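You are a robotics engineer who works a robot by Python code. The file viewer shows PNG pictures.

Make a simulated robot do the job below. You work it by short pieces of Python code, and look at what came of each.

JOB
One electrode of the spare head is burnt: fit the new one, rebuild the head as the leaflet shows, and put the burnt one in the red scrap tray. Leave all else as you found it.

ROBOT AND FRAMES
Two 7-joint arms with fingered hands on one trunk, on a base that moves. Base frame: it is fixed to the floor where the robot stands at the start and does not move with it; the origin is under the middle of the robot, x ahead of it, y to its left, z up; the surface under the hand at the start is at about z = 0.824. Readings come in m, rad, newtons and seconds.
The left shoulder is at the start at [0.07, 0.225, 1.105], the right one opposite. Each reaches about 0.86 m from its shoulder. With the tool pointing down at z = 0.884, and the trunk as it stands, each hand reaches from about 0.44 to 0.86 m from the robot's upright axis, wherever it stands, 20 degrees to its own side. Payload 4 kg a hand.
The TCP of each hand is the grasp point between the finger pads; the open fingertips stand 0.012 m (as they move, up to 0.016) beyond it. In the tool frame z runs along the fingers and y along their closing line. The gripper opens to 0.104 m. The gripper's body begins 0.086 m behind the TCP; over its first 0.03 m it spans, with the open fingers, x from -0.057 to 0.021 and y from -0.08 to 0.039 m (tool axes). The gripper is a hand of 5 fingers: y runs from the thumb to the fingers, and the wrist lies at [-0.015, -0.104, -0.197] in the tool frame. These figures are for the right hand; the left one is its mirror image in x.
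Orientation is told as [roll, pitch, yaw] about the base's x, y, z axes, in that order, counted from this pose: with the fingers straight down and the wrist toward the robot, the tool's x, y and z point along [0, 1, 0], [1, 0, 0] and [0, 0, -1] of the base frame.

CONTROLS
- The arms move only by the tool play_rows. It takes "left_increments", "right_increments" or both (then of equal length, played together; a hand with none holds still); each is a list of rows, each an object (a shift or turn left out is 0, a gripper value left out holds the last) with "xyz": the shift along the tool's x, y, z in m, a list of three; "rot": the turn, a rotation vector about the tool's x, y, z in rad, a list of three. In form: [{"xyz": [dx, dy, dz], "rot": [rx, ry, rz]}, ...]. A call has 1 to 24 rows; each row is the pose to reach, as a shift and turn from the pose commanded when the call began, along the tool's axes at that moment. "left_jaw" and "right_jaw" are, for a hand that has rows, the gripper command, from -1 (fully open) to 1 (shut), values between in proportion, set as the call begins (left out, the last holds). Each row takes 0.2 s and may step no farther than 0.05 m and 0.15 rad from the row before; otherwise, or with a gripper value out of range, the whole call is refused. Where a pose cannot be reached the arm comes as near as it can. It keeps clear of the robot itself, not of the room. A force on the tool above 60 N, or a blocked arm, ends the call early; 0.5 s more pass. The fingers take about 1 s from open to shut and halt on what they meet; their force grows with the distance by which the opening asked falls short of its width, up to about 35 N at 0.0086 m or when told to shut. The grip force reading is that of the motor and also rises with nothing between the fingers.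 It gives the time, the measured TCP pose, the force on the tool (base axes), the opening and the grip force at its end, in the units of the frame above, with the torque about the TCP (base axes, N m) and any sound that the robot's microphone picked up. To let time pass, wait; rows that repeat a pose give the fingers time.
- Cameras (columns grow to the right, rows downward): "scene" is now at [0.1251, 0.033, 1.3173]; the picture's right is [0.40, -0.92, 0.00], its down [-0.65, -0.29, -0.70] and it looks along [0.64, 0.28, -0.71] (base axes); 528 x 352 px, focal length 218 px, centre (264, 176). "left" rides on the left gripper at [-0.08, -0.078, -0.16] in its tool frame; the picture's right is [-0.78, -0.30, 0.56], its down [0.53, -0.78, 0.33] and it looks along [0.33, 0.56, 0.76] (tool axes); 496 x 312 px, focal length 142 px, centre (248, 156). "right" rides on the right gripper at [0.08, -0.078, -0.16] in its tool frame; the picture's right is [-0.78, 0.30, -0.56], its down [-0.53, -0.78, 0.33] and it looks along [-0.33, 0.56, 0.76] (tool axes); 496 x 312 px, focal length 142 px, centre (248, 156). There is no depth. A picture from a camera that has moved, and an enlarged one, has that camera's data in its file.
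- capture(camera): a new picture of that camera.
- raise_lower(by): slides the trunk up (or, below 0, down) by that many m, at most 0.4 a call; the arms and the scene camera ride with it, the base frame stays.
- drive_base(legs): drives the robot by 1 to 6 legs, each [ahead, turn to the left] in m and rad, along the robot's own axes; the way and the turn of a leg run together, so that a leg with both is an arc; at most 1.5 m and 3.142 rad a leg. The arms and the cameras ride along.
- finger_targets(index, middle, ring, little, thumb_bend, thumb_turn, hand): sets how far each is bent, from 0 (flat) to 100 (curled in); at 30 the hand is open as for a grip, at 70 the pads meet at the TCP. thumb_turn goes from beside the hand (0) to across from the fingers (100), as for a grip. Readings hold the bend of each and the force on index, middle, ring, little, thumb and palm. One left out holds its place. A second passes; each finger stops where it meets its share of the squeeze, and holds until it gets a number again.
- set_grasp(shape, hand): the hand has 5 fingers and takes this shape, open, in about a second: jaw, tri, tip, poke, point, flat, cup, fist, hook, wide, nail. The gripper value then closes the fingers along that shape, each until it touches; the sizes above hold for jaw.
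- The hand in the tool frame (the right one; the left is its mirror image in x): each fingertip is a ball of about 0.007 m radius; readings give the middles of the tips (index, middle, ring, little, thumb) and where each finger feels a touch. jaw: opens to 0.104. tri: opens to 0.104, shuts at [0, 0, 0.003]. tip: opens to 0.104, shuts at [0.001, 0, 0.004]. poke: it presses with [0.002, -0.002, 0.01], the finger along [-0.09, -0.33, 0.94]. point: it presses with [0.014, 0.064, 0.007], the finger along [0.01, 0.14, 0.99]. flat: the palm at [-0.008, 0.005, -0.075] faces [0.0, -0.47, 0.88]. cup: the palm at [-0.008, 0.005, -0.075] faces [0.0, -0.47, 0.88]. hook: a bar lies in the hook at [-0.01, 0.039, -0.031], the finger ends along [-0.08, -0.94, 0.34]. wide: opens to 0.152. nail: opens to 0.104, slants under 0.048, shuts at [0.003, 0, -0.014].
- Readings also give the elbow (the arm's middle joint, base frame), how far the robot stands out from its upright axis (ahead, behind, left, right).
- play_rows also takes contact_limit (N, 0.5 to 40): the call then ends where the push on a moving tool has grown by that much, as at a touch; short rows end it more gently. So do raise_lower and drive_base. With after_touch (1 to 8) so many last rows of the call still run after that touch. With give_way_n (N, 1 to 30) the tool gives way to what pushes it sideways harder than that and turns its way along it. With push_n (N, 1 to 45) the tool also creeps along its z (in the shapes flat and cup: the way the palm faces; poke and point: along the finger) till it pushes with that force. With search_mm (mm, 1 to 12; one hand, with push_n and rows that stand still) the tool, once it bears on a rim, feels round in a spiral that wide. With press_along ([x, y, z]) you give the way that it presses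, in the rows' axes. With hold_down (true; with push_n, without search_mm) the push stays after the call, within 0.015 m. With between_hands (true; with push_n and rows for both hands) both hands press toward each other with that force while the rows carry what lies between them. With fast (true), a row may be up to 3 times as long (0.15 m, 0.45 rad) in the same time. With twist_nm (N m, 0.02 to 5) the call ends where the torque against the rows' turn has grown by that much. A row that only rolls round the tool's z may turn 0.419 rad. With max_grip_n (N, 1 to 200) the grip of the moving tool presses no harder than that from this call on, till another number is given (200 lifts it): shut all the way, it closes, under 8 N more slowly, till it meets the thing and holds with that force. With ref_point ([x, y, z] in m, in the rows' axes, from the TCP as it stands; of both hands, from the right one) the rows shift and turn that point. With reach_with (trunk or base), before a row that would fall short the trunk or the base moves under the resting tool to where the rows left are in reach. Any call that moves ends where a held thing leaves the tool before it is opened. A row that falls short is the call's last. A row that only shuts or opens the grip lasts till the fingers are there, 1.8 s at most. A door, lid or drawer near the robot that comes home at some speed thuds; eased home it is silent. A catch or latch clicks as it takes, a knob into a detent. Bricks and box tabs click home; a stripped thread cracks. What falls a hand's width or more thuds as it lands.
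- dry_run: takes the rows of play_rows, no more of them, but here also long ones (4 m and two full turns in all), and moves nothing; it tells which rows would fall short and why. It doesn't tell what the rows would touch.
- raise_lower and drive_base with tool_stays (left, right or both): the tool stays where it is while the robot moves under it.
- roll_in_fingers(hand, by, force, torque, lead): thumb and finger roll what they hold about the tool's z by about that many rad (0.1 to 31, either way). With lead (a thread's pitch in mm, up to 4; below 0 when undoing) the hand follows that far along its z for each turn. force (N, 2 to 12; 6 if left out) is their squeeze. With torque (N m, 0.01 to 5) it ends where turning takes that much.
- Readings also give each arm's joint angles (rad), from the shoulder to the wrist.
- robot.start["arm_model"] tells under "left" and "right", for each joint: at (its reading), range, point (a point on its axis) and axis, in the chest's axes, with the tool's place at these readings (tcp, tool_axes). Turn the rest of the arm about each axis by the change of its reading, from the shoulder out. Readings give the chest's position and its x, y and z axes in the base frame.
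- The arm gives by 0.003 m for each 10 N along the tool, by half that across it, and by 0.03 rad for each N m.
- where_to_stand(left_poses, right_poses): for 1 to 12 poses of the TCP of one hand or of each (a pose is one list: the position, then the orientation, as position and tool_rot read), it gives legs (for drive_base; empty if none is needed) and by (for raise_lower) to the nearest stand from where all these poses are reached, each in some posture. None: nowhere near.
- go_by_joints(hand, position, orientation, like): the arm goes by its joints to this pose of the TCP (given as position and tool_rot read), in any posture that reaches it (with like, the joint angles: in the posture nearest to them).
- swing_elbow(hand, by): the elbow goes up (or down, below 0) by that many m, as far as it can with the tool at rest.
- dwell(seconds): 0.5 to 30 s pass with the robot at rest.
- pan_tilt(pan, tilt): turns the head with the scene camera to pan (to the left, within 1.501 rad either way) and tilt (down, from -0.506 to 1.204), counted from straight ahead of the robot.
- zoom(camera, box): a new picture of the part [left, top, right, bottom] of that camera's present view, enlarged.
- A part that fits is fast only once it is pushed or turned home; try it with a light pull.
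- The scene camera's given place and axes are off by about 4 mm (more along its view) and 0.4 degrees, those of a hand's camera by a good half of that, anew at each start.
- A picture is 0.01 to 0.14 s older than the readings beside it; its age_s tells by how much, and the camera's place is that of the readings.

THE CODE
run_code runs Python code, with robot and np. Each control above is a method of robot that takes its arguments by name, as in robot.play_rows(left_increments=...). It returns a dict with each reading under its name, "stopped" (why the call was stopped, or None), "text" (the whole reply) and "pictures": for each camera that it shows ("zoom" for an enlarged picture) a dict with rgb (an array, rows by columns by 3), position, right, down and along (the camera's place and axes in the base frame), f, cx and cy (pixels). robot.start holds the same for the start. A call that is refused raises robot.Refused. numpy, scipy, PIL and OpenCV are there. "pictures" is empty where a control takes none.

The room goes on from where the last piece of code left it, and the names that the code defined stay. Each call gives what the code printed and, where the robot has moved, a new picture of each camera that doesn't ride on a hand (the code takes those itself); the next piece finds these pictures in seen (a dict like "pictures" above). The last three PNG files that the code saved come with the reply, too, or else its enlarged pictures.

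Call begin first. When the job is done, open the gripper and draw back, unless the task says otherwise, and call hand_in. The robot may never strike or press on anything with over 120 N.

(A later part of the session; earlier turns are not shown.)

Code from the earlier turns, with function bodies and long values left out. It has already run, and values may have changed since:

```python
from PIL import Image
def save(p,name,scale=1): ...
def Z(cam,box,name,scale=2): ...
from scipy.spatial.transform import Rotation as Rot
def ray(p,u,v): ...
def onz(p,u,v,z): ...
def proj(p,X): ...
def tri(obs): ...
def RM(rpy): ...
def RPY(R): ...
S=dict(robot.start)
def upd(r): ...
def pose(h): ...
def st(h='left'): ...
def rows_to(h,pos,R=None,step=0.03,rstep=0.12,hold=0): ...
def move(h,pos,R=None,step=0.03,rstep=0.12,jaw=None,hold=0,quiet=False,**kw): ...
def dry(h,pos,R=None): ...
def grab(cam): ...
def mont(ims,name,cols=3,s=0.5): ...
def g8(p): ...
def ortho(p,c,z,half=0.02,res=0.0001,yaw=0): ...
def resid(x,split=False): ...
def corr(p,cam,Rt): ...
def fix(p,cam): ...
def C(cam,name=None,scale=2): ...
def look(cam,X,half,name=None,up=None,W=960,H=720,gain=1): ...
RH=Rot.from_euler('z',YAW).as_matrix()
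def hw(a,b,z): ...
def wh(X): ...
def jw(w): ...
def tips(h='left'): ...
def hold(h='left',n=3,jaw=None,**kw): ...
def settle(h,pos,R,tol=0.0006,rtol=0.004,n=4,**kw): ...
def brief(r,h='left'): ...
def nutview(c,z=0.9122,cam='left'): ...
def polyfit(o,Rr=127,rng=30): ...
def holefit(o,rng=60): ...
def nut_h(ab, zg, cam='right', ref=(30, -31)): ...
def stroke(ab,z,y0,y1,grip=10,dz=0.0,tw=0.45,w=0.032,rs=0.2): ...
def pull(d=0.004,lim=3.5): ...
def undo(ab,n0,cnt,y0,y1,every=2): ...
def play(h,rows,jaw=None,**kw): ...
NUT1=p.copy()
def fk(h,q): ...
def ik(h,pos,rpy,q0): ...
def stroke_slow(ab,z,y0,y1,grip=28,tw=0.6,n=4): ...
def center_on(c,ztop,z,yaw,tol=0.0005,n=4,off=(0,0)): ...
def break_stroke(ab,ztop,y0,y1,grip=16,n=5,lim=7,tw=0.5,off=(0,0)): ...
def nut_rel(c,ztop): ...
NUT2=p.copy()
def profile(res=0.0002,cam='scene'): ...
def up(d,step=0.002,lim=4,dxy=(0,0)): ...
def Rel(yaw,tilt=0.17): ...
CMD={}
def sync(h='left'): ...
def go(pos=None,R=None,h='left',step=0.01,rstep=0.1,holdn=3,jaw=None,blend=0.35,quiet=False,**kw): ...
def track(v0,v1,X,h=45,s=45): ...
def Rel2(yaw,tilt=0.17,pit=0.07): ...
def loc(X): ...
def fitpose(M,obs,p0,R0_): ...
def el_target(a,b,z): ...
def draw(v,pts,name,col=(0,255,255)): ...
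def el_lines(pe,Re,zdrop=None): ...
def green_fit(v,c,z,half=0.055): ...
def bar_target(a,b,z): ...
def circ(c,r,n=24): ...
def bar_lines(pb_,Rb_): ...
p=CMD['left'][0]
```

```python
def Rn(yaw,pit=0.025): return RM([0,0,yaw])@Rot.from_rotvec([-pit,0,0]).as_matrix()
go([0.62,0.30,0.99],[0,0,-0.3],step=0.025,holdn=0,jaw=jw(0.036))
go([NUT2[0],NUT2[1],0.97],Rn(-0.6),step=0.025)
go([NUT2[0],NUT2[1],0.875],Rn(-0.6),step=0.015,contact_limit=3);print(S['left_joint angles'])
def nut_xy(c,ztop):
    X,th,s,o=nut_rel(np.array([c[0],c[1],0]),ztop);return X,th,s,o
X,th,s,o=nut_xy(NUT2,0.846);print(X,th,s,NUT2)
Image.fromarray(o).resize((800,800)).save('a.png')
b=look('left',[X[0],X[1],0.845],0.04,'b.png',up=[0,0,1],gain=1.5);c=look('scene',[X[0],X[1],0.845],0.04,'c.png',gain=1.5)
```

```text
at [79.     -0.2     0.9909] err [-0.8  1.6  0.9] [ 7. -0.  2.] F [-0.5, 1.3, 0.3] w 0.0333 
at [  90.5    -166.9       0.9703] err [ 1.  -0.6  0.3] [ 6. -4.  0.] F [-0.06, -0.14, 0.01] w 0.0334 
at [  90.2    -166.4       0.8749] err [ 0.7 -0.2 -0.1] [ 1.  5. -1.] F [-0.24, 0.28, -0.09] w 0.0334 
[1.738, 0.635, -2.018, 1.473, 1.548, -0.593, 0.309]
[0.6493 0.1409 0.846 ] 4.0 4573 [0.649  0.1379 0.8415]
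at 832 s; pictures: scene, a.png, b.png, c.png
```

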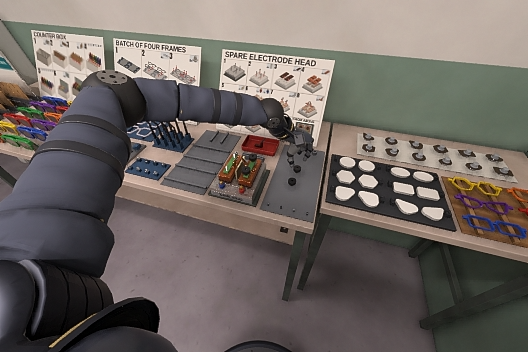

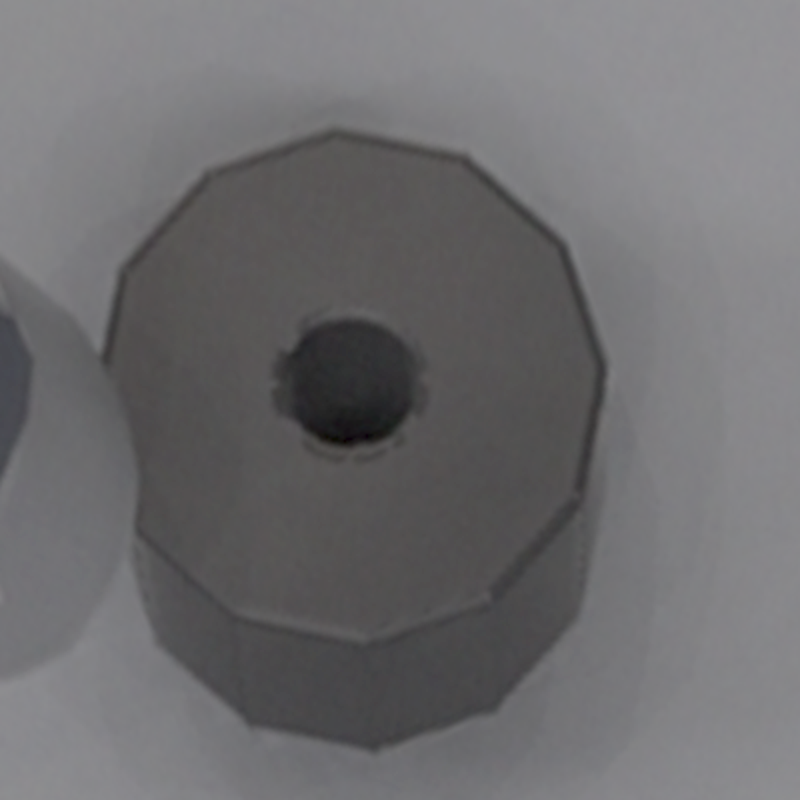

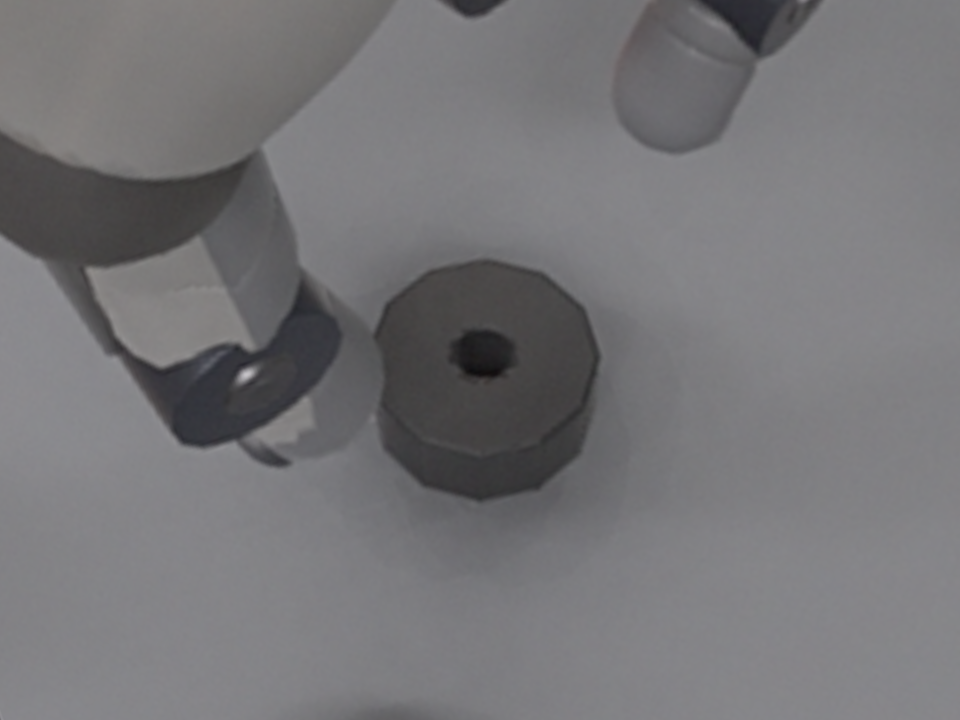

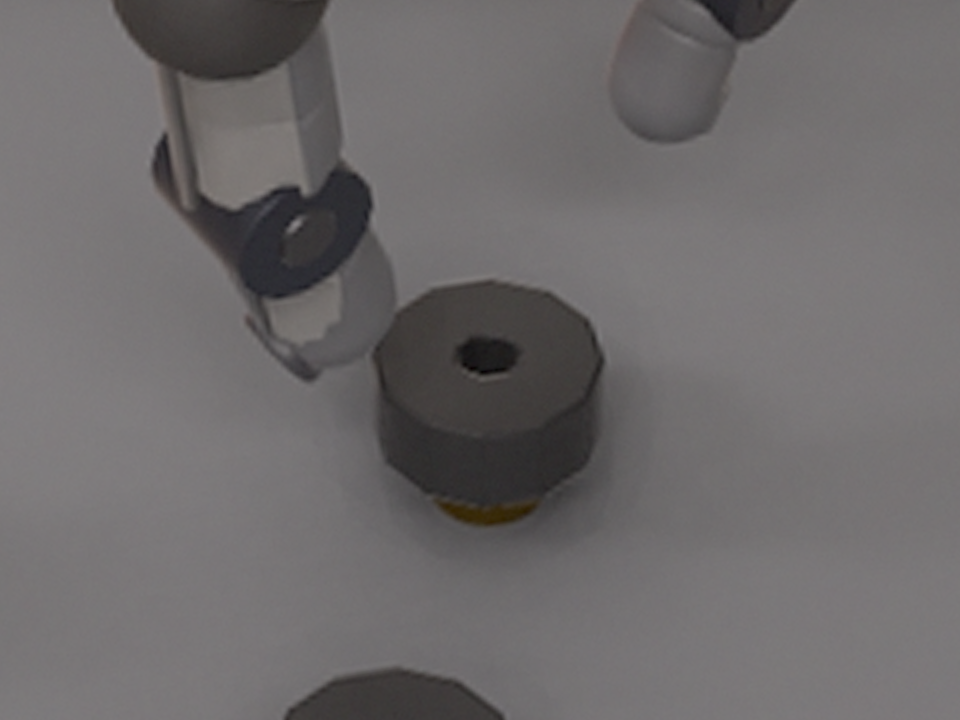

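```python
def pick_nut(X,yaw,ztop=0.846):
    R=Rn(yaw)
    go([X[0],X[1],ztop-0.0022],R,step=0.005,contact_limit=3)
    for i in range(4):
        Xn,th,s,o=nut_xy(X,ztop);p,Rm=pose('left')
        e=Xn-p;e[2]=0;e=e-Rm@np.array([-0.0003,-0.0005,0]);et=Rm.T@e
        print('nut in tool',(et*1000).round(1),'facet',th)
        if abs(et[0])<0.0006 and abs(et[1])<0.001: break
        go(CMD['left'][0]+0.8*np.array([e[0],e[1],0]),R,blend=0,quiet=True)
    r=hold('left',8,1,max_grip_n=9);print(S['left_gripper_width'],S['left_touch'],S['left_fingertips'][0],S['left_fingertips'][4],pose('left')[0])
    zg=pose('left')[0][2]
    go(CMD['left'][0]+[0,0,0.02],None,step=0.004,contact_limit=4,holdn=2)
    return zg
zg=pick_nut(X,-0.6)
p=pose('left')[0]
b=look('left',p,0.025,'b.png',up=[0,0,1],gain=1.6);c=look('scene',p-[0,0,0.005],0.03,'c.png',gain=1.6)
```

```text
at [  88.4    -162.5       0.8438] err [-1.7  0.9  0. ] [ 1.  5. -1.] F [0.09, -0.04, -0.07] w 0.0334 
nut in tool [0.4 2.  0. ] facet 4.0
nut in tool [-3.1 -0.2 -0. ] facet 4.0
nut in tool [ 2.6 -0.6 -0. ] facet 4.0
nut in tool [ 0.2 -0.1 -0. ] facet 3.0
0.0189 [[-0.0011, 0.0119, 0.0041], None, None, None, [-0.0004, -0.0129, 0.003]] [0.0, 0.0149, 0.0041] [0.0, -0.0182, 0.0029] [0.6503 0.1399 0.8431]
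at [  90.3   -162.       0.863] err [ 0.2  1.8 -0.8] [ 1. -3. -1.] F [-0.12, 0.06, -0.3] w 0.0189
at 840 s; pictures: scene, b.png, c.png
```

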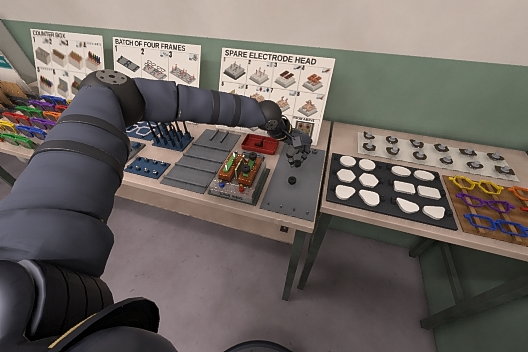

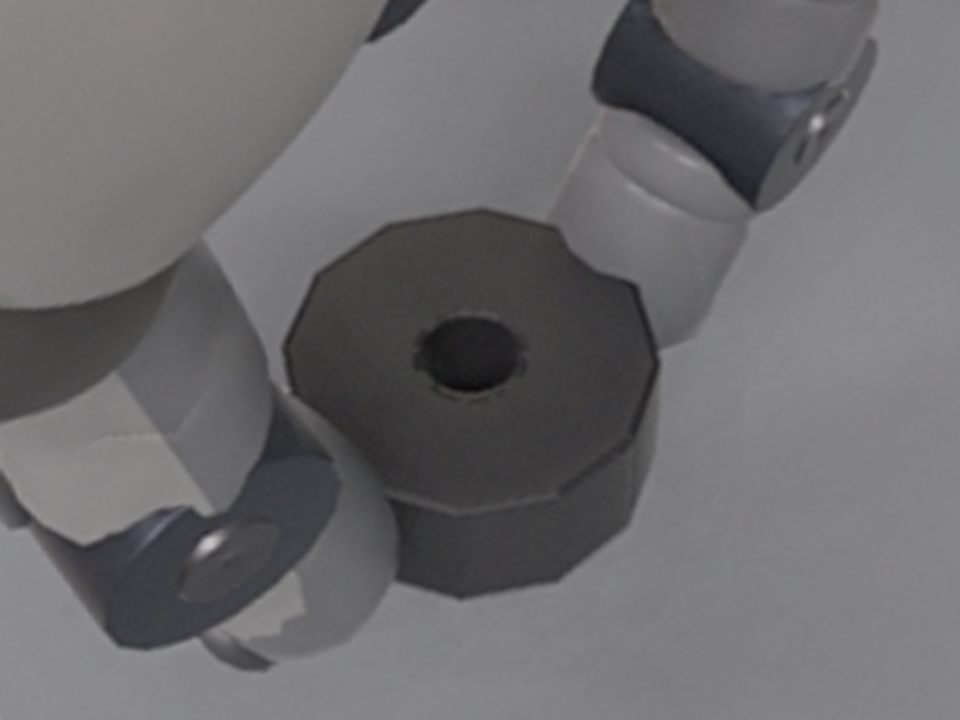

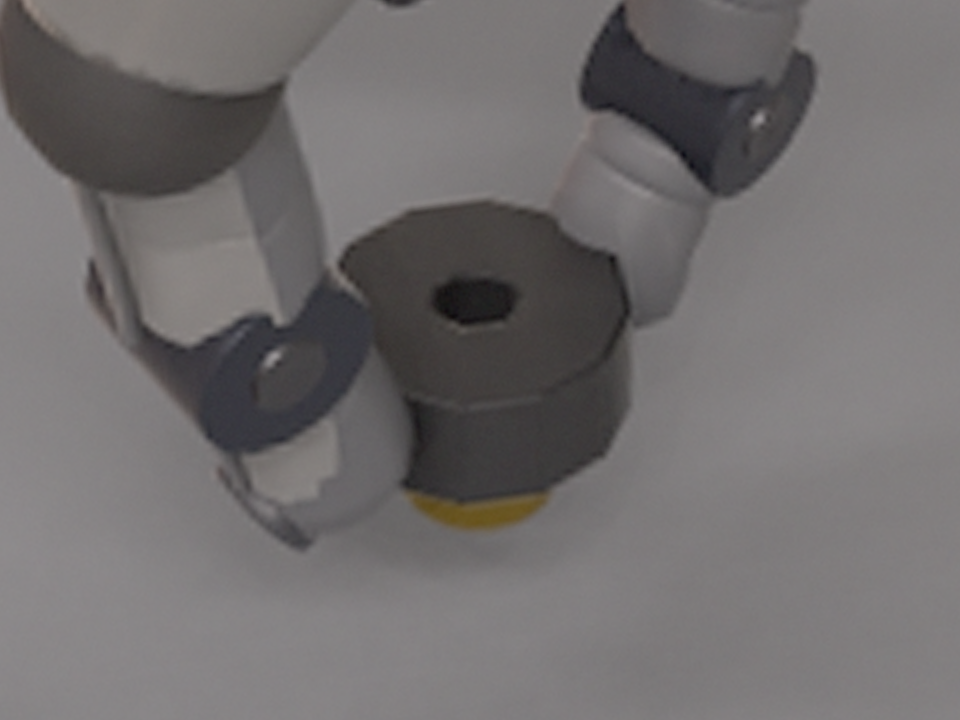

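```python
def NMk(Rr=12.7,hh=12.0):
    M={'c':(0,0,0)}
    for k in range(12):
        t=-np.radians(30*k);M['t%d'%k]=(Rr*np.cos(t),Rr*np.sin(t),0);M['b%d'%k]=(Rr*np.cos(t),Rr*np.sin(t),-hh)
    return M
ob=dict(c=(471,354),t0=(482,208),t2=(637,282),t3=(659,350),t4=(637,433),t5=(563,491),t6=(468,508),t9=(283,351),t10=(314,276),t11=(389,227),b6=(465,598),b5=(560,580),b4=(629,523))
oc=dict(c=(475,300),t0=(489,198),t11=(411,208),t6=(461,404),t5=(544,394),b6=(461,501),b5=(543,491))
p,R=pose('left')
for hh in(11,12,13):
    pn,Rn_=fitpose(NMk(12.7,hh),[(b,ob),(c,oc)],p+[0,0,0.003],RH)
    print(hh,(R.T@(pn-p)*1000).round(1),Rn_[:,2].round(3))
```

```text
rms 0.15 cam2 offset [-0.2 -0.2 -0.2]
11 [-1.5 -2.1 -4.5] [-0.008  0.012  1.   ]
rms 0.23 cam2 offset [ 0.7  0.1 -0.1]
12 [-0.4 -1.1 -2.5] [-0.024  0.012  1.   ]
rms 0.36 cam2 offset [ 1.6  0.3 -0.1]
13 [ 0.7  0.  -0.4] [-0.045  0.01   0.999]
at 840 s; pictures: none, as the robot has not moved
```

```python
pn,Rn_=fitpose(NMk(12.7,11.4),[(b,ob),(c,oc)],p+[0,0,0.003],RH)
N_t=R.T@(pn-p);N_ax=R.T@Rn_[:,2];print(N_t,N_ax)
def nut_target(a,b,zbot,yaw):
    Rt=RM([0,0,yaw]);ax=Rt@N_ax;w=np.cross(ax,[0,0,1]);Rt=Rot.from_rotvec(w).as_matrix()@Rt
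    return hw(a,b,zbot+0.020)-Rt@N_t,Rt
pt,Rt=nut_target(30.2,30.5,0.955,-1.4);print(wh(pt),RPY(Rt))
p0=CMD['left'][0];go([p0[0],p0[1],0.975],None,step=0.015,holdn=0)
go(pt,Rt,step=0.015,rstep=0.08);print(S['left_joint angles'])
pt,Rt=nut_target(30.2,30.5,0.912,-1.4);go(pt,Rt,step=0.006,contact_limit=3)
b=look('left',hw(25,30,0.912),0.035,'b.png',up=[0,0,1],gain=1.5);c=look('scene',hw(30,30.5,0.912),0.03,'c.png',gain=1.4)
```

```text
rms 0.17 cam2 offset [ 0.2 -0.1 -0.2]
[-0.0011 -0.0017 -0.0037] [ 0.0047  0.0088 -0.9999]
[31.4    28.8     0.9713] [ 0.0047 -0.0088 -1.4   ]
at [  89.9   -162.4      0.976] err [-0.2  0.8  1. ] [-0. -1. -1.] F [0.4, 0.1, -0.5] w 0.0189 
at [32.6    27.9     0.9701] err [ 1.3 -0.9 -1.2] [ 1. -2.  6.] F [-0.13, 0.13, -0.13] w 0.0177 
[1.731, 1.018, -1.688, 1.292, 2.241, -1.332, -1.185]
at [30.7    29.6     0.9296] err [-0.7  0.8  1.3] [ 1. -1. -1.] F [-0.16, -0.44, 0.06] w 0.0176
at 848 s; pictures: scene, b.png, c.png
```

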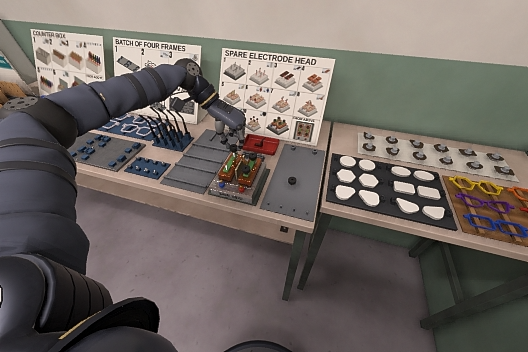

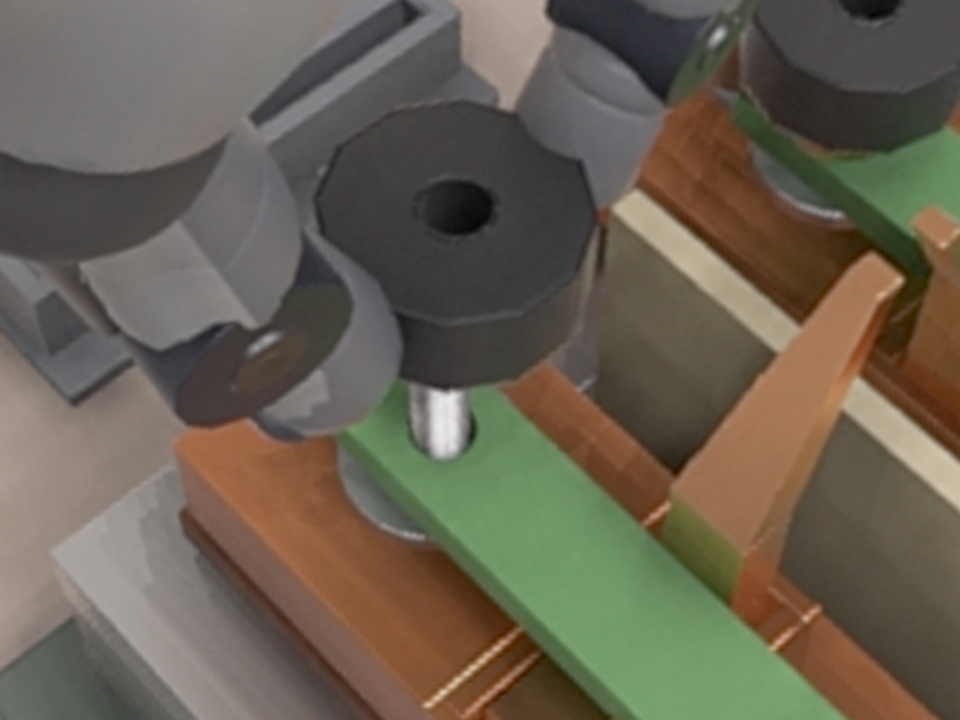

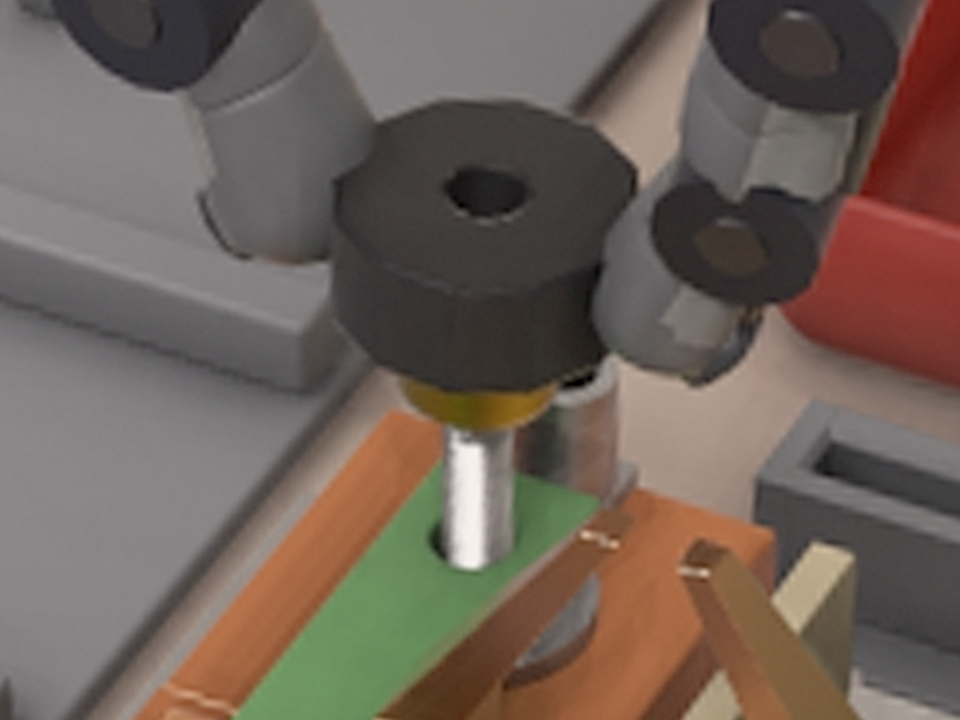

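```python
def trim(da,db,dz,rot=(0,0,0),pivot=-0.017,**kw):
    p,R=CMD['left'];Q=Rot.from_rotvec(RH@np.array(rot,float)).as_matrix();pv=p+[0,0,pivot]
    return go(pv+Q@(p-pv)+RH@np.array([da,db,dz])/1000,Q@R,**kw)
trim(1.0,0.6,-2.5,(-0.02,0,0),step=0.002,blend=0,contact_limit=2.5)
b=look('left',hw(25,30,0.912),0.035,'b.png',up=[0,0,1],gain=1.5);c=look('scene',hw(30,30.5,0.912),0.03,'c.png',gain=1.4)
```

```text
at [31.7    30.5     0.9256] err [-0.4  0.4 -0.7] [ 1.  0. -2.] F [-0.19, 0.2, -0.3] w 0.0176
at 850 s; pictures: scene, b.png, c.png
```

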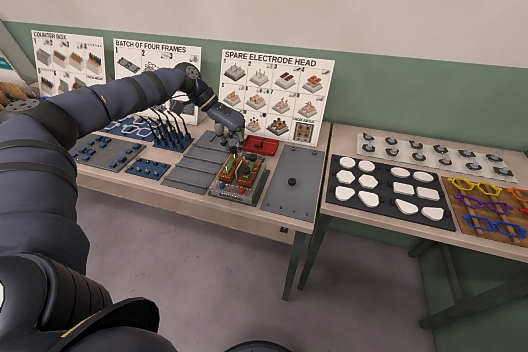

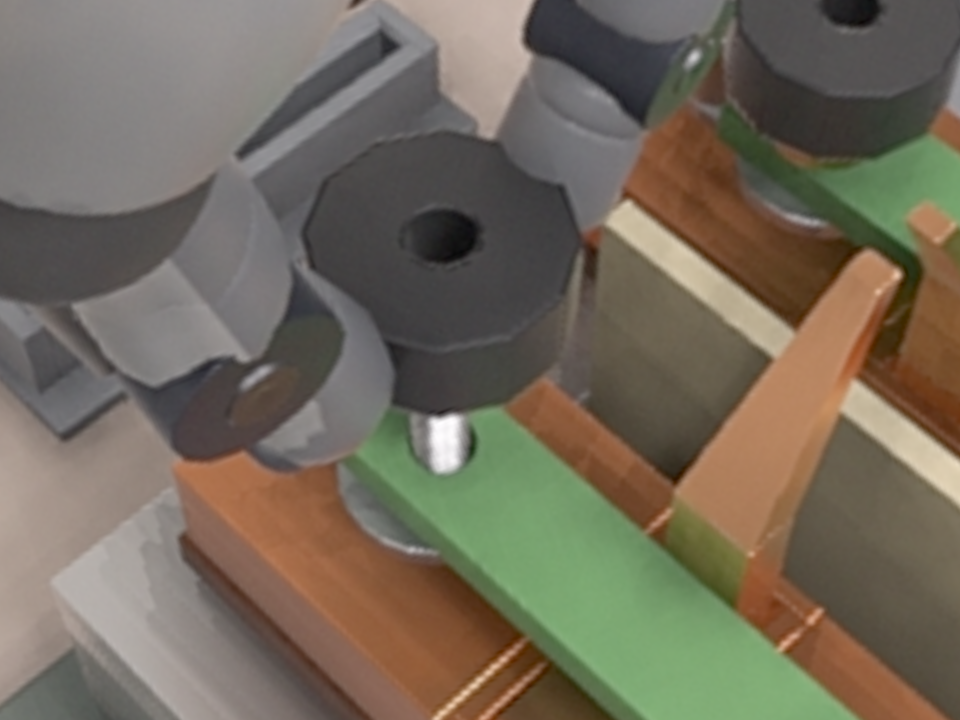

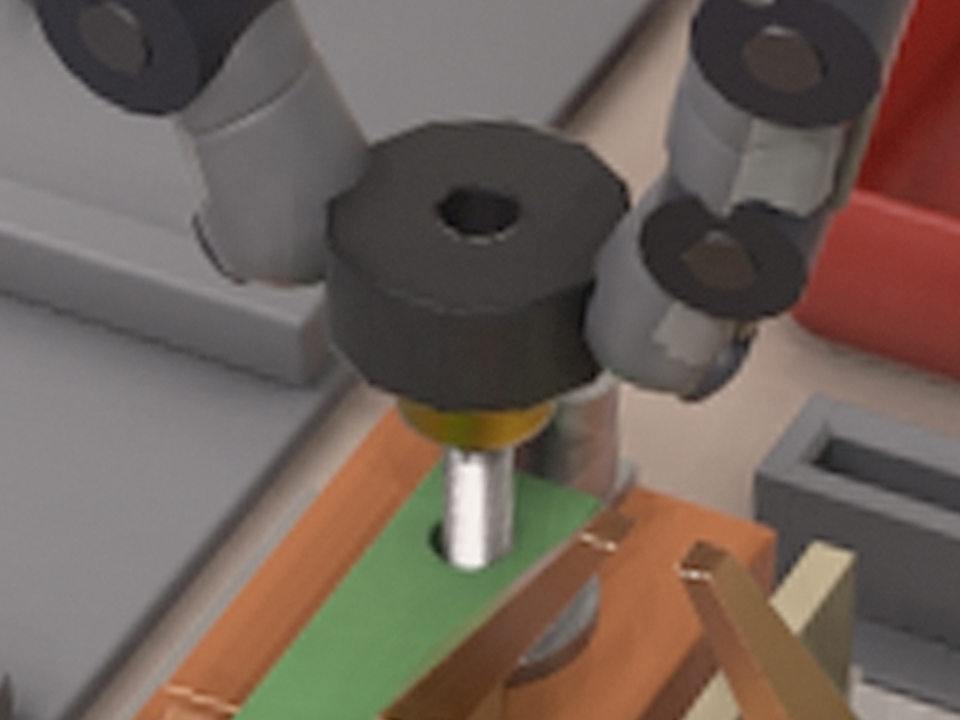

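```python
r=trim(0,-0.1,-17,step=0.001,contact_limit=3,holdn=1)
b=look('left',hw(25,30,0.905),0.035,'b.png',up=[0,0,1],gain=1.5);c=look('scene',hw(30,30.5,0.905),0.03,'c.png',gain=1.4)
```

```text
at [30.7    29.7     0.9139] err [-1.4 -0.2  4.6] [-0.  0. -2.] F [-0.8, 0.8, 1.0] w 0.0176 stopped in row 17 (left hand): the force on the tool changed
at 853 s; pictures: scene, b.png, c.png
```

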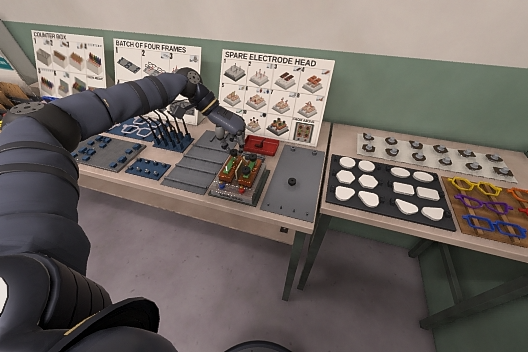

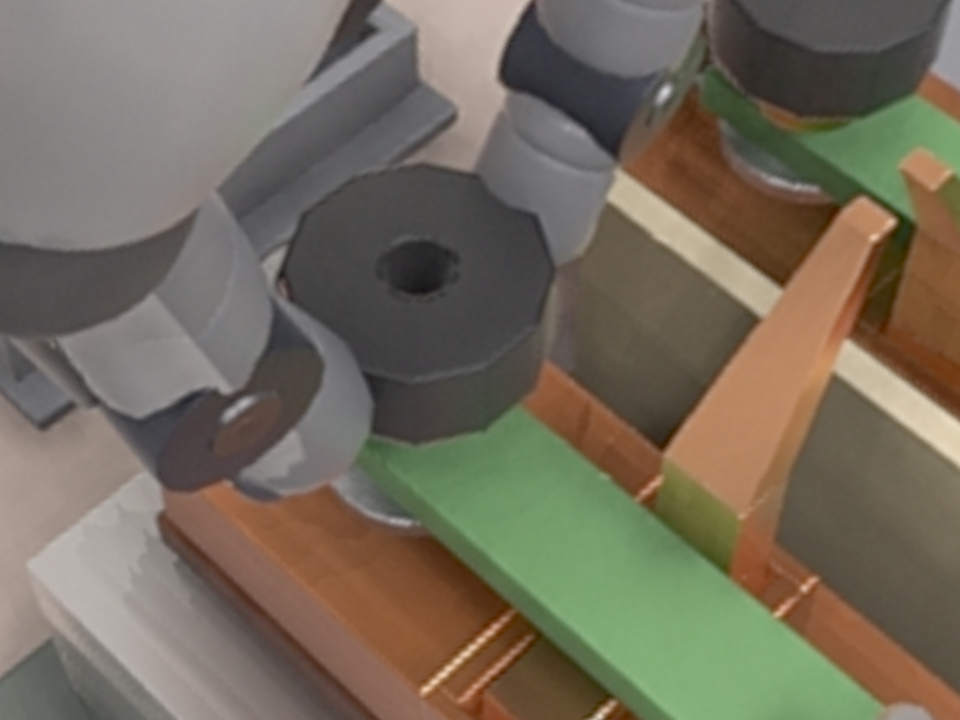

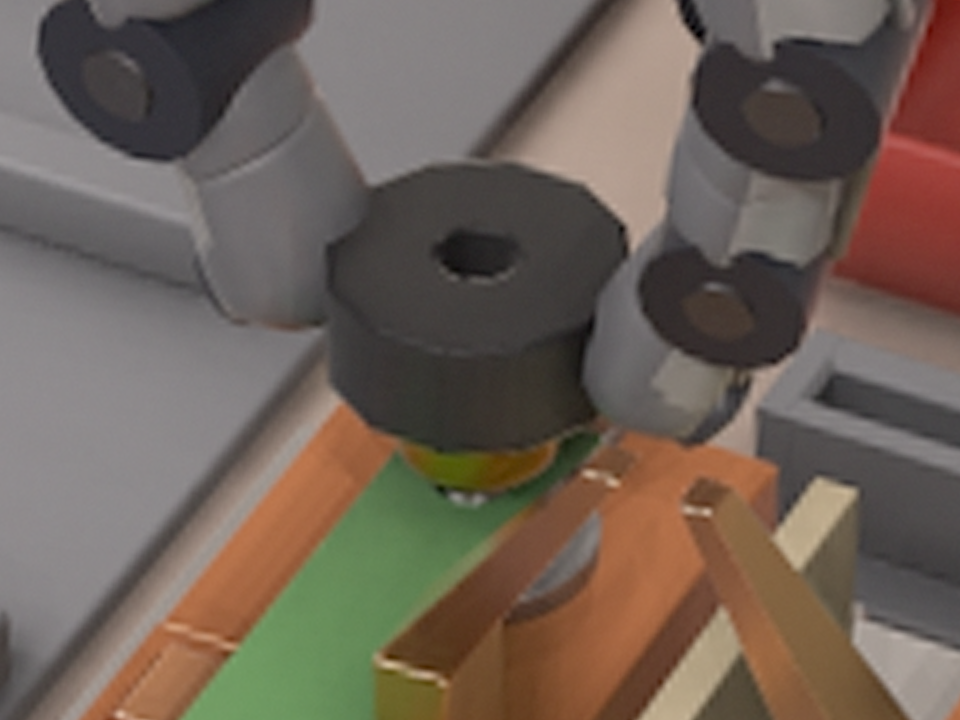

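```python
def turn(ang,dz=0.0,rs=0.145,holdn=2,**kw):
    n=int(np.ceil(abs(ang)/rs))
    rows=[{'xyz':[0,0,dz*(k+1)/n],'rot':[0,0,ang*(k+1)/n]} for k in range(n)]
    r=play('left',rows+[rows[-1]]*holdn,**kw)
    p,R=CMD['left']
    if r['stopped'] or 'push_n' in kw: sync()
    else: CMD['left']=[p+R[:,2]*dz,R@Rot.from_rotvec([0,0,ang]).as_matrix()]
    return r
def regrip(ab,z,y0,grip=10,w=0.032,nh=6):
    hold('left',2,jw(w),max_grip_n=200)
    r=go(hw(*ab,z),[0,0,y0],rstep=0.145,holdn=2,quiet=True,blend=0.5)
    if np.linalg.norm(pose('left')[0]-hw(*ab,z))>0.0018: go(hw(*ab,z),[0,0,y0],holdn=2,quiet=True,blend=0.5)
    hold('left',nh,1,max_grip_n=grip)
def tight(ab,z,y0,y1,grip=10,tw=0.2,**kw):
    regrip(ab,z,y0,grip);p0=wh(pose('left')[0])
    r=turn(y0-y1,0 if 'push_n' in kw else 0.0002,twist_nm=tw,**kw)
    print(p0,'->',wh(pose('left')[0]),'yaw',S['left_tool_rot'][2],'F',S.get('left_mean force') or S['left_wrist_force'],'Mz',S['left_moment'][2],'w',S['left_gripper_width'],(r['stopped'] or '')[:70])
    return r
r=turn(0.33,push_n=2.5);brief(r)
print(nut_h((30,31),0.9165,'scene'))
for i in range(4):
    r=tight((30.3,30.5),0.9138-0.00018*i,-0.58,-1.75,push_n=2.5);print(nut_h((30,31),0.916,'scene'))
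    if r['stopped']: break
c=look('scene',hw(30,30.5,0.905),0.03,'c.png',gain=1.4)
```

```text
time: 854.6
left_position: [0.5678, 0.3251, 0.9136]
left_tool_rot: [0.016, -0.031, -1.728]
left_wrist_force: [-0.8, 1.4, 2.9]
left_mean force: [-0.61, 1.33, 3.0]
left_moment: [0.02, 0.0, 0.04]
left_gripper_width: 0.0178
left_grip_force: 8.8
left_finger forces: [8.4, 0.0, 0.0, 0.1, 9.9, 0.0]
left_fingertips: [[-0.0011, 0.0159, 0.004], [0.0081, -0.0015, -0.0585], [0.0254, -0.0037, -0.0657], [0.0371, -0.0054, -0.0702], [-0.0013, -0.0188, 0.0027]]
left_touch: [[-0.0009, 0.0109, 0.0038], -, -, -, [0.0, -0.0127, 0.0028]]
left joints allow a turn about the tool's z of: [1.571, -4.538]
(np.float64(0.9163), np.float64(0.4), 14.7)
[29.4    31.8     0.9129] -> [30.     30.8     0.9099] yaw -1.754 F [-0.83, 3.35, 3.01] Mz 0.01 w 0.0222 
(np.float64(0.9161), np.float64(0.2), 15.3)
[31.5    29.5     0.9126] -> [28.2   31.5    0.913] yaw -1.748 F [0.41, 0.52, 2.4] Mz 0.01 w 0.0218 
(np.float64(0.9159), np.float64(0.6), 16.6)
[32.     29.3     0.9123] -> [31.3    30.1     0.9111] yaw -1.758 F [-2.09, 0.46, 2.62] Mz 0.0 w 0.0194 
(np.float64(0.9157), np.float64(0.5), 14.7)
[31.1   29.3    0.912] -> [28.1    30.3     0.9115] yaw -1.738 F [-1.98, -0.12, 2.46] Mz 0.03 w 0.0224 
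(np.float64(0.9156), np.float64(1.0), 16.1)
at 892 s; pictures: scene, c.png
```

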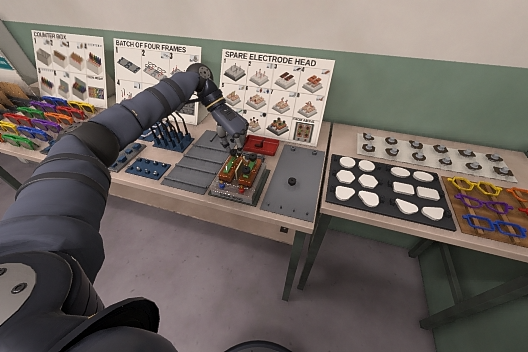

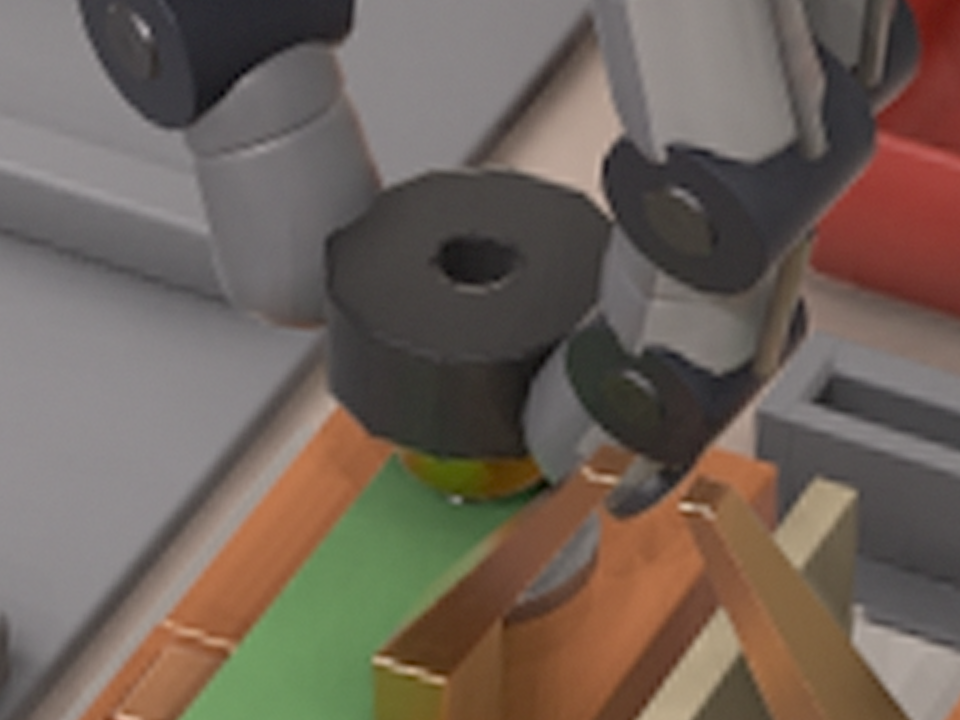

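```python
def run_down(ab,h0,y0,y1,hend,nmax=16):
    h=h0
    for i in range(nmax):
        r=tight(ab,h-0.0026,y0,y1,tw=0.15)
        h=h-0.00018
        if i%3==2 or h<hend+0.0005:
            m=nut_h((30*np.sign(ab[0]),31),h,'scene');print(i,m)
            if m[1]<2 and abs(m[0]-h)<0.001: h=m[0]
        if r['stopped'] or h<=hend: break
    return h
hLB=run_down((30.3,30.6),0.9156,-0.55,-1.72,0.9129,15)
c=look('scene',hw(30,30.5,0.905),0.03,'c.png',gain=1.4)
```

```text
[31.8    29.9     0.9115] -> [31.4    29.7     0.9113] yaw -1.722 F [-0.27, -0.25, 0.56] Mz 0.03 w 0.0199 
[30.3    31.7     0.9129] -> [30.2    31.4     0.9126] yaw -1.723 F [0.61, 1.39, 0.73] Mz 0.04 w 0.0224 
[30.4    30.      0.9122] -> [30.7   30.3    0.912] yaw -1.721 F [-0.95, 3.82, 0.28] Mz 0.05 w 0.022 
2 (np.float64(0.9151), np.float64(1.2), 15.6)
[31.4    30.4     0.9127] -> [30.1    31.4     0.9116] yaw -1.723 F [-0.01, 0.26, 0.52] Mz 0.02 w 0.0181 
[30.7    29.      0.9124] -> [28.     29.1     0.9122] yaw -1.724 F [-3.29, 0.66, 0.55] Mz 0.02 w 0.0172 
[29.6    30.3     0.9121] -> [30.2    30.7     0.9088] yaw -1.722 F [0.25, 3.8, 0.95] Mz 0.04 w 0.0218 
5 (np.float64(0.9146), np.float64(0.8), 18.0)
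[30.7    30.9     0.9123] -> [31.     31.2     0.9119] yaw -1.719 F [-1.33, 2.45, 0.37] Mz 0.05 w 0.022 
[29.5    29.3     0.9117] -> [27.9   31.     0.911] yaw -1.726 F [-2.77, 2.56, 0.3] Mz 0.03 w 0.0197 
[31.1    30.5     0.9121] -> [29.9    31.6     0.9117] yaw -1.722 F [1.96, 0.84, 0.8] Mz 0.05 w 0.0162 
8 (np.float64(0.9141), np.float64(0.3), 15.0)
[30.6    29.6     0.9117] -> [30.6    31.2     0.9107] yaw -1.724 F [-0.43, -0.21, 0.41] Mz 0.04 w 0.0172 
[30.2    30.9     0.9115] -> [29.9    30.1     0.9117] yaw -1.716 F [-0.53, 0.66, 0.08] Mz 0.04 w 0.0198 
[30.7   31.4    0.909] -> [30.4    31.      0.9093] yaw -1.721 F [1.17, -0.12, -0.2] Mz 0.03 w 0.0227 
11 (np.float64(0.9134), np.float64(0.3), 16.4)
[30.8    30.8     0.9117] -> [31.5    31.3     0.9098] yaw -1.72 F [0.68, 0.21, 0.24] Mz 0.04 w 0.0194 
12 (np.float64(0.9134), np.float64(0.7), 14.6)
[30.9    30.2     0.9116] -> [31.    30.6    0.911] yaw -1.723 F [0.0, 1.2, 0.01] Mz 0.03 w 0.0199 
13 (np.float64(0.9132), np.float64(0.5), 16.0)
[31.     29.1     0.9102] -> [30.8    31.1     0.9104] yaw -1.716 F [1.67, 1.45, 0.35] Mz 0.03 w 0.0218 
14 (np.float64(0.913), np.float64(0.6), 15.3)
at 1024 s; pictures: scene, c.png
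```

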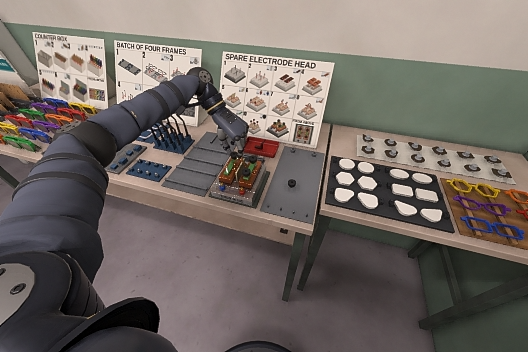

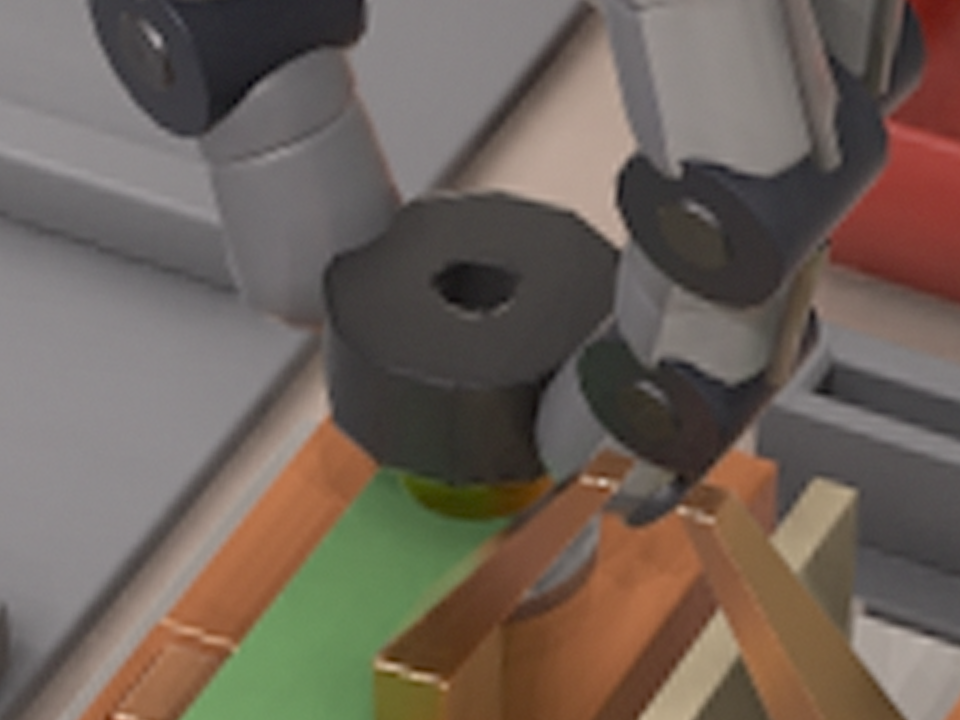

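```python
hold('left',3,jw(0.033),max_grip_n=200)
go(hw(30.3,31,0.910),[0,0,-1.3],holdn=1,quiet=True)
go(hw(30.3,31,0.98),None,step=0.008,contact_limit=4,holdn=0);print(S['chest position'],S['left_joint angles'])
go([NUT1[0],NUT1[1],0.98],Rn(-0.6),step=0.02,jaw=jw(0.036))
go([NUT1[0],NUT1[1],0.875],Rn(-0.6),step=0.015,contact_limit=3);print(S['left_joint angles'],S['left_elbow'])
X,th,s,o=nut_xy(NUT1,0.846);print(X,th,s,NUT1)
Image.fromarray(o).resize((600,600)).save('a.png')
c=look('scene',[X[0],X[1],0.845],0.04,'c.png',gain=1.5)
```

```text
at [29.7    31.8     0.9788] err [-0.6  0.8 -1.2] [-3.  2.  1.] F [-0.5, 0.7, 0.5] w 0.0348 
[-0.0001, -0.0007, 1.1337] [1.447, 1.033, -1.243, 1.335, 2.004, -1.419, -1.002]
at [  28.1    -161.9       0.9793] err [-1.8 -1.2 -0.7] [-1. -4. -6.] F [0.08, 0.05, -0.01] w 0.0376 
at [  28.8    -158.9       0.8739] err [-1.   1.7 -1.1] [ 6.  4. -1.] F [-0.1, -0.07, -0.11] w 0.0376 
[1.4, 0.808, -1.536, 1.747, 1.164, -0.885, 0.447] [0.308, 0.4494, 1.092]
[0.5887 0.1367 0.846 ] 4.0 4914 [0.5891 0.1364 0.8436]
at 1038 s; pictures: scene, a.png, c.png
```

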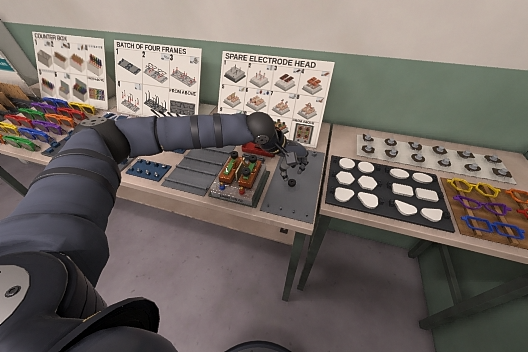

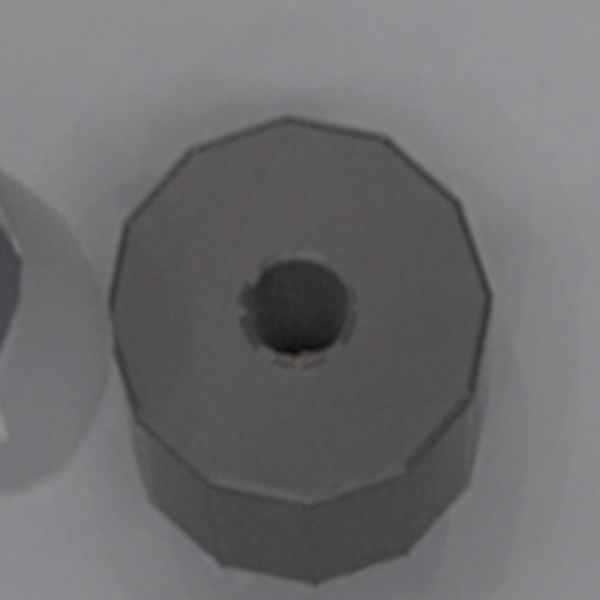

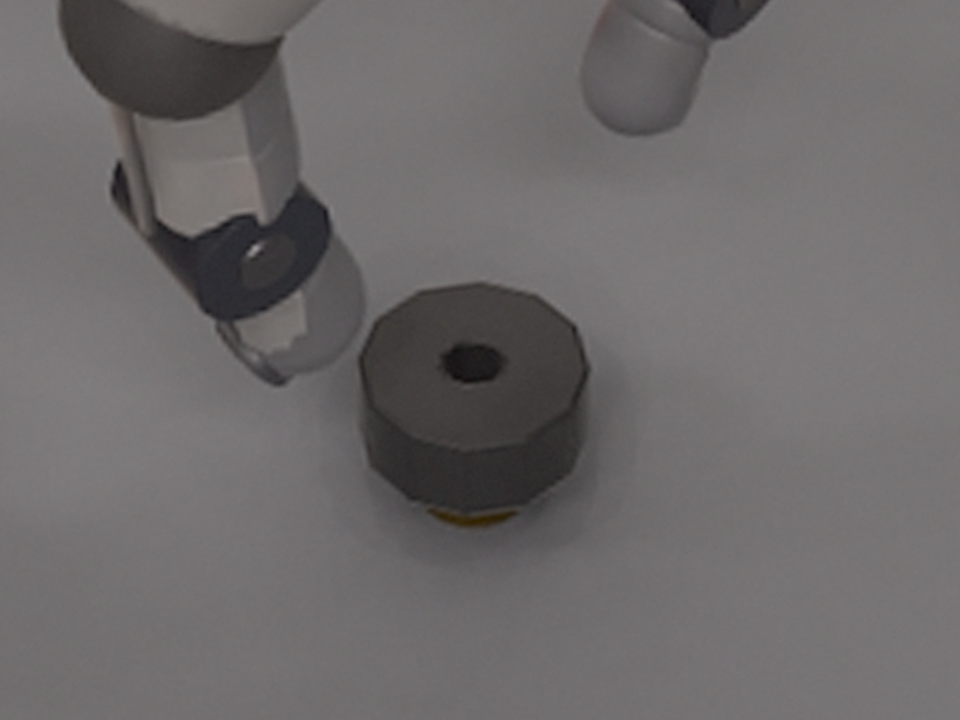

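```python
zg=pick_nut(X,-0.6)
p,R=pose('left');Xn,th,s,o=nut_xy(p,p[2]+0.846-zg);print('in hand',(R.T@(Xn-p)*1000).round(1),th,s)
if S['left_gripper_width']>0.014:
    N_t=R.T@(Xn-p)
    pt,Rt=nut_target(-29.9,30.6,0.955,-1.45);print(wh(pt),RPY(Rt))
    p0=CMD['left'][0];go([p0[0],p0[1],0.975],None,step=0.015,holdn=0)
    go(pt,Rt,step=0.015,rstep=0.08);print(S['left_joint angles'])
    pt,Rt=nut_target(-29.9,30.6,0.9115,-1.45);go(pt,Rt,step=0.006,contact_limit=3)
    b=look('left',hw(-30,30.5,0.912),0.03,'b.png',up=[0,0,1],gain=1.5);c=look('scene',hw(-30,30.5,0.912),0.03,'c.png',gain=1.4)
```

```text
at [  29.3   -159.1      0.843] err [-0.1  1.2 -0.8] [ 8.  3. -1.] F [0.11, -0.06, 0.29] w 0.0376 
nut in tool [-2.2 -1.2 -0. ] facet 4.0
nut in tool [ 1.2  0.4 -0. ] facet 3.0
nut in tool [-0.3  0.8  0. ] facet 4.0
0.0235 [[-0.0009, 0.0118, 0.0029], None, None, None, [0.0005, -0.0118, 0.0018]] [-0.0008, 0.0168, 0.0025] [-0.001, -0.0163, 0.0018] [0.5864 0.1376 0.8434]
at [  28.7    -159.9       0.8652] err [0.3 0.1 1.7] [-0. -2.  0.] F [0.1, 0.18, -0.14] w 0.0235 
in hand [-1.6 -1.8 -2.7] 1.0 4637
[-28.2     28.8      0.9724] [ 0.0047 -0.0088 -1.45  ]
at [  28.7   -158.9      0.975] err [0.2 1.1 0. ] [-1. -1. -3.] F [0.5, -0.7, 0.1] w 0.0233 
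at [-27.2     31.4      0.9719] err [ 1.1  2.7 -0.5] [-3. -2.  6.] F [0.01, 0.1, -0.3] w 0.0223 
[1.391, 1.161, -1.222, 1.552, 2.065, -1.421, -1.063]
at [-28.9     29.9      0.9289] err [-0.6  1.2  0. ] [-3.  0. -2.] F [-0.15, 0.15, -0.15] w 0.0222
at 1055 s; pictures: scene, b.png, c.png
```

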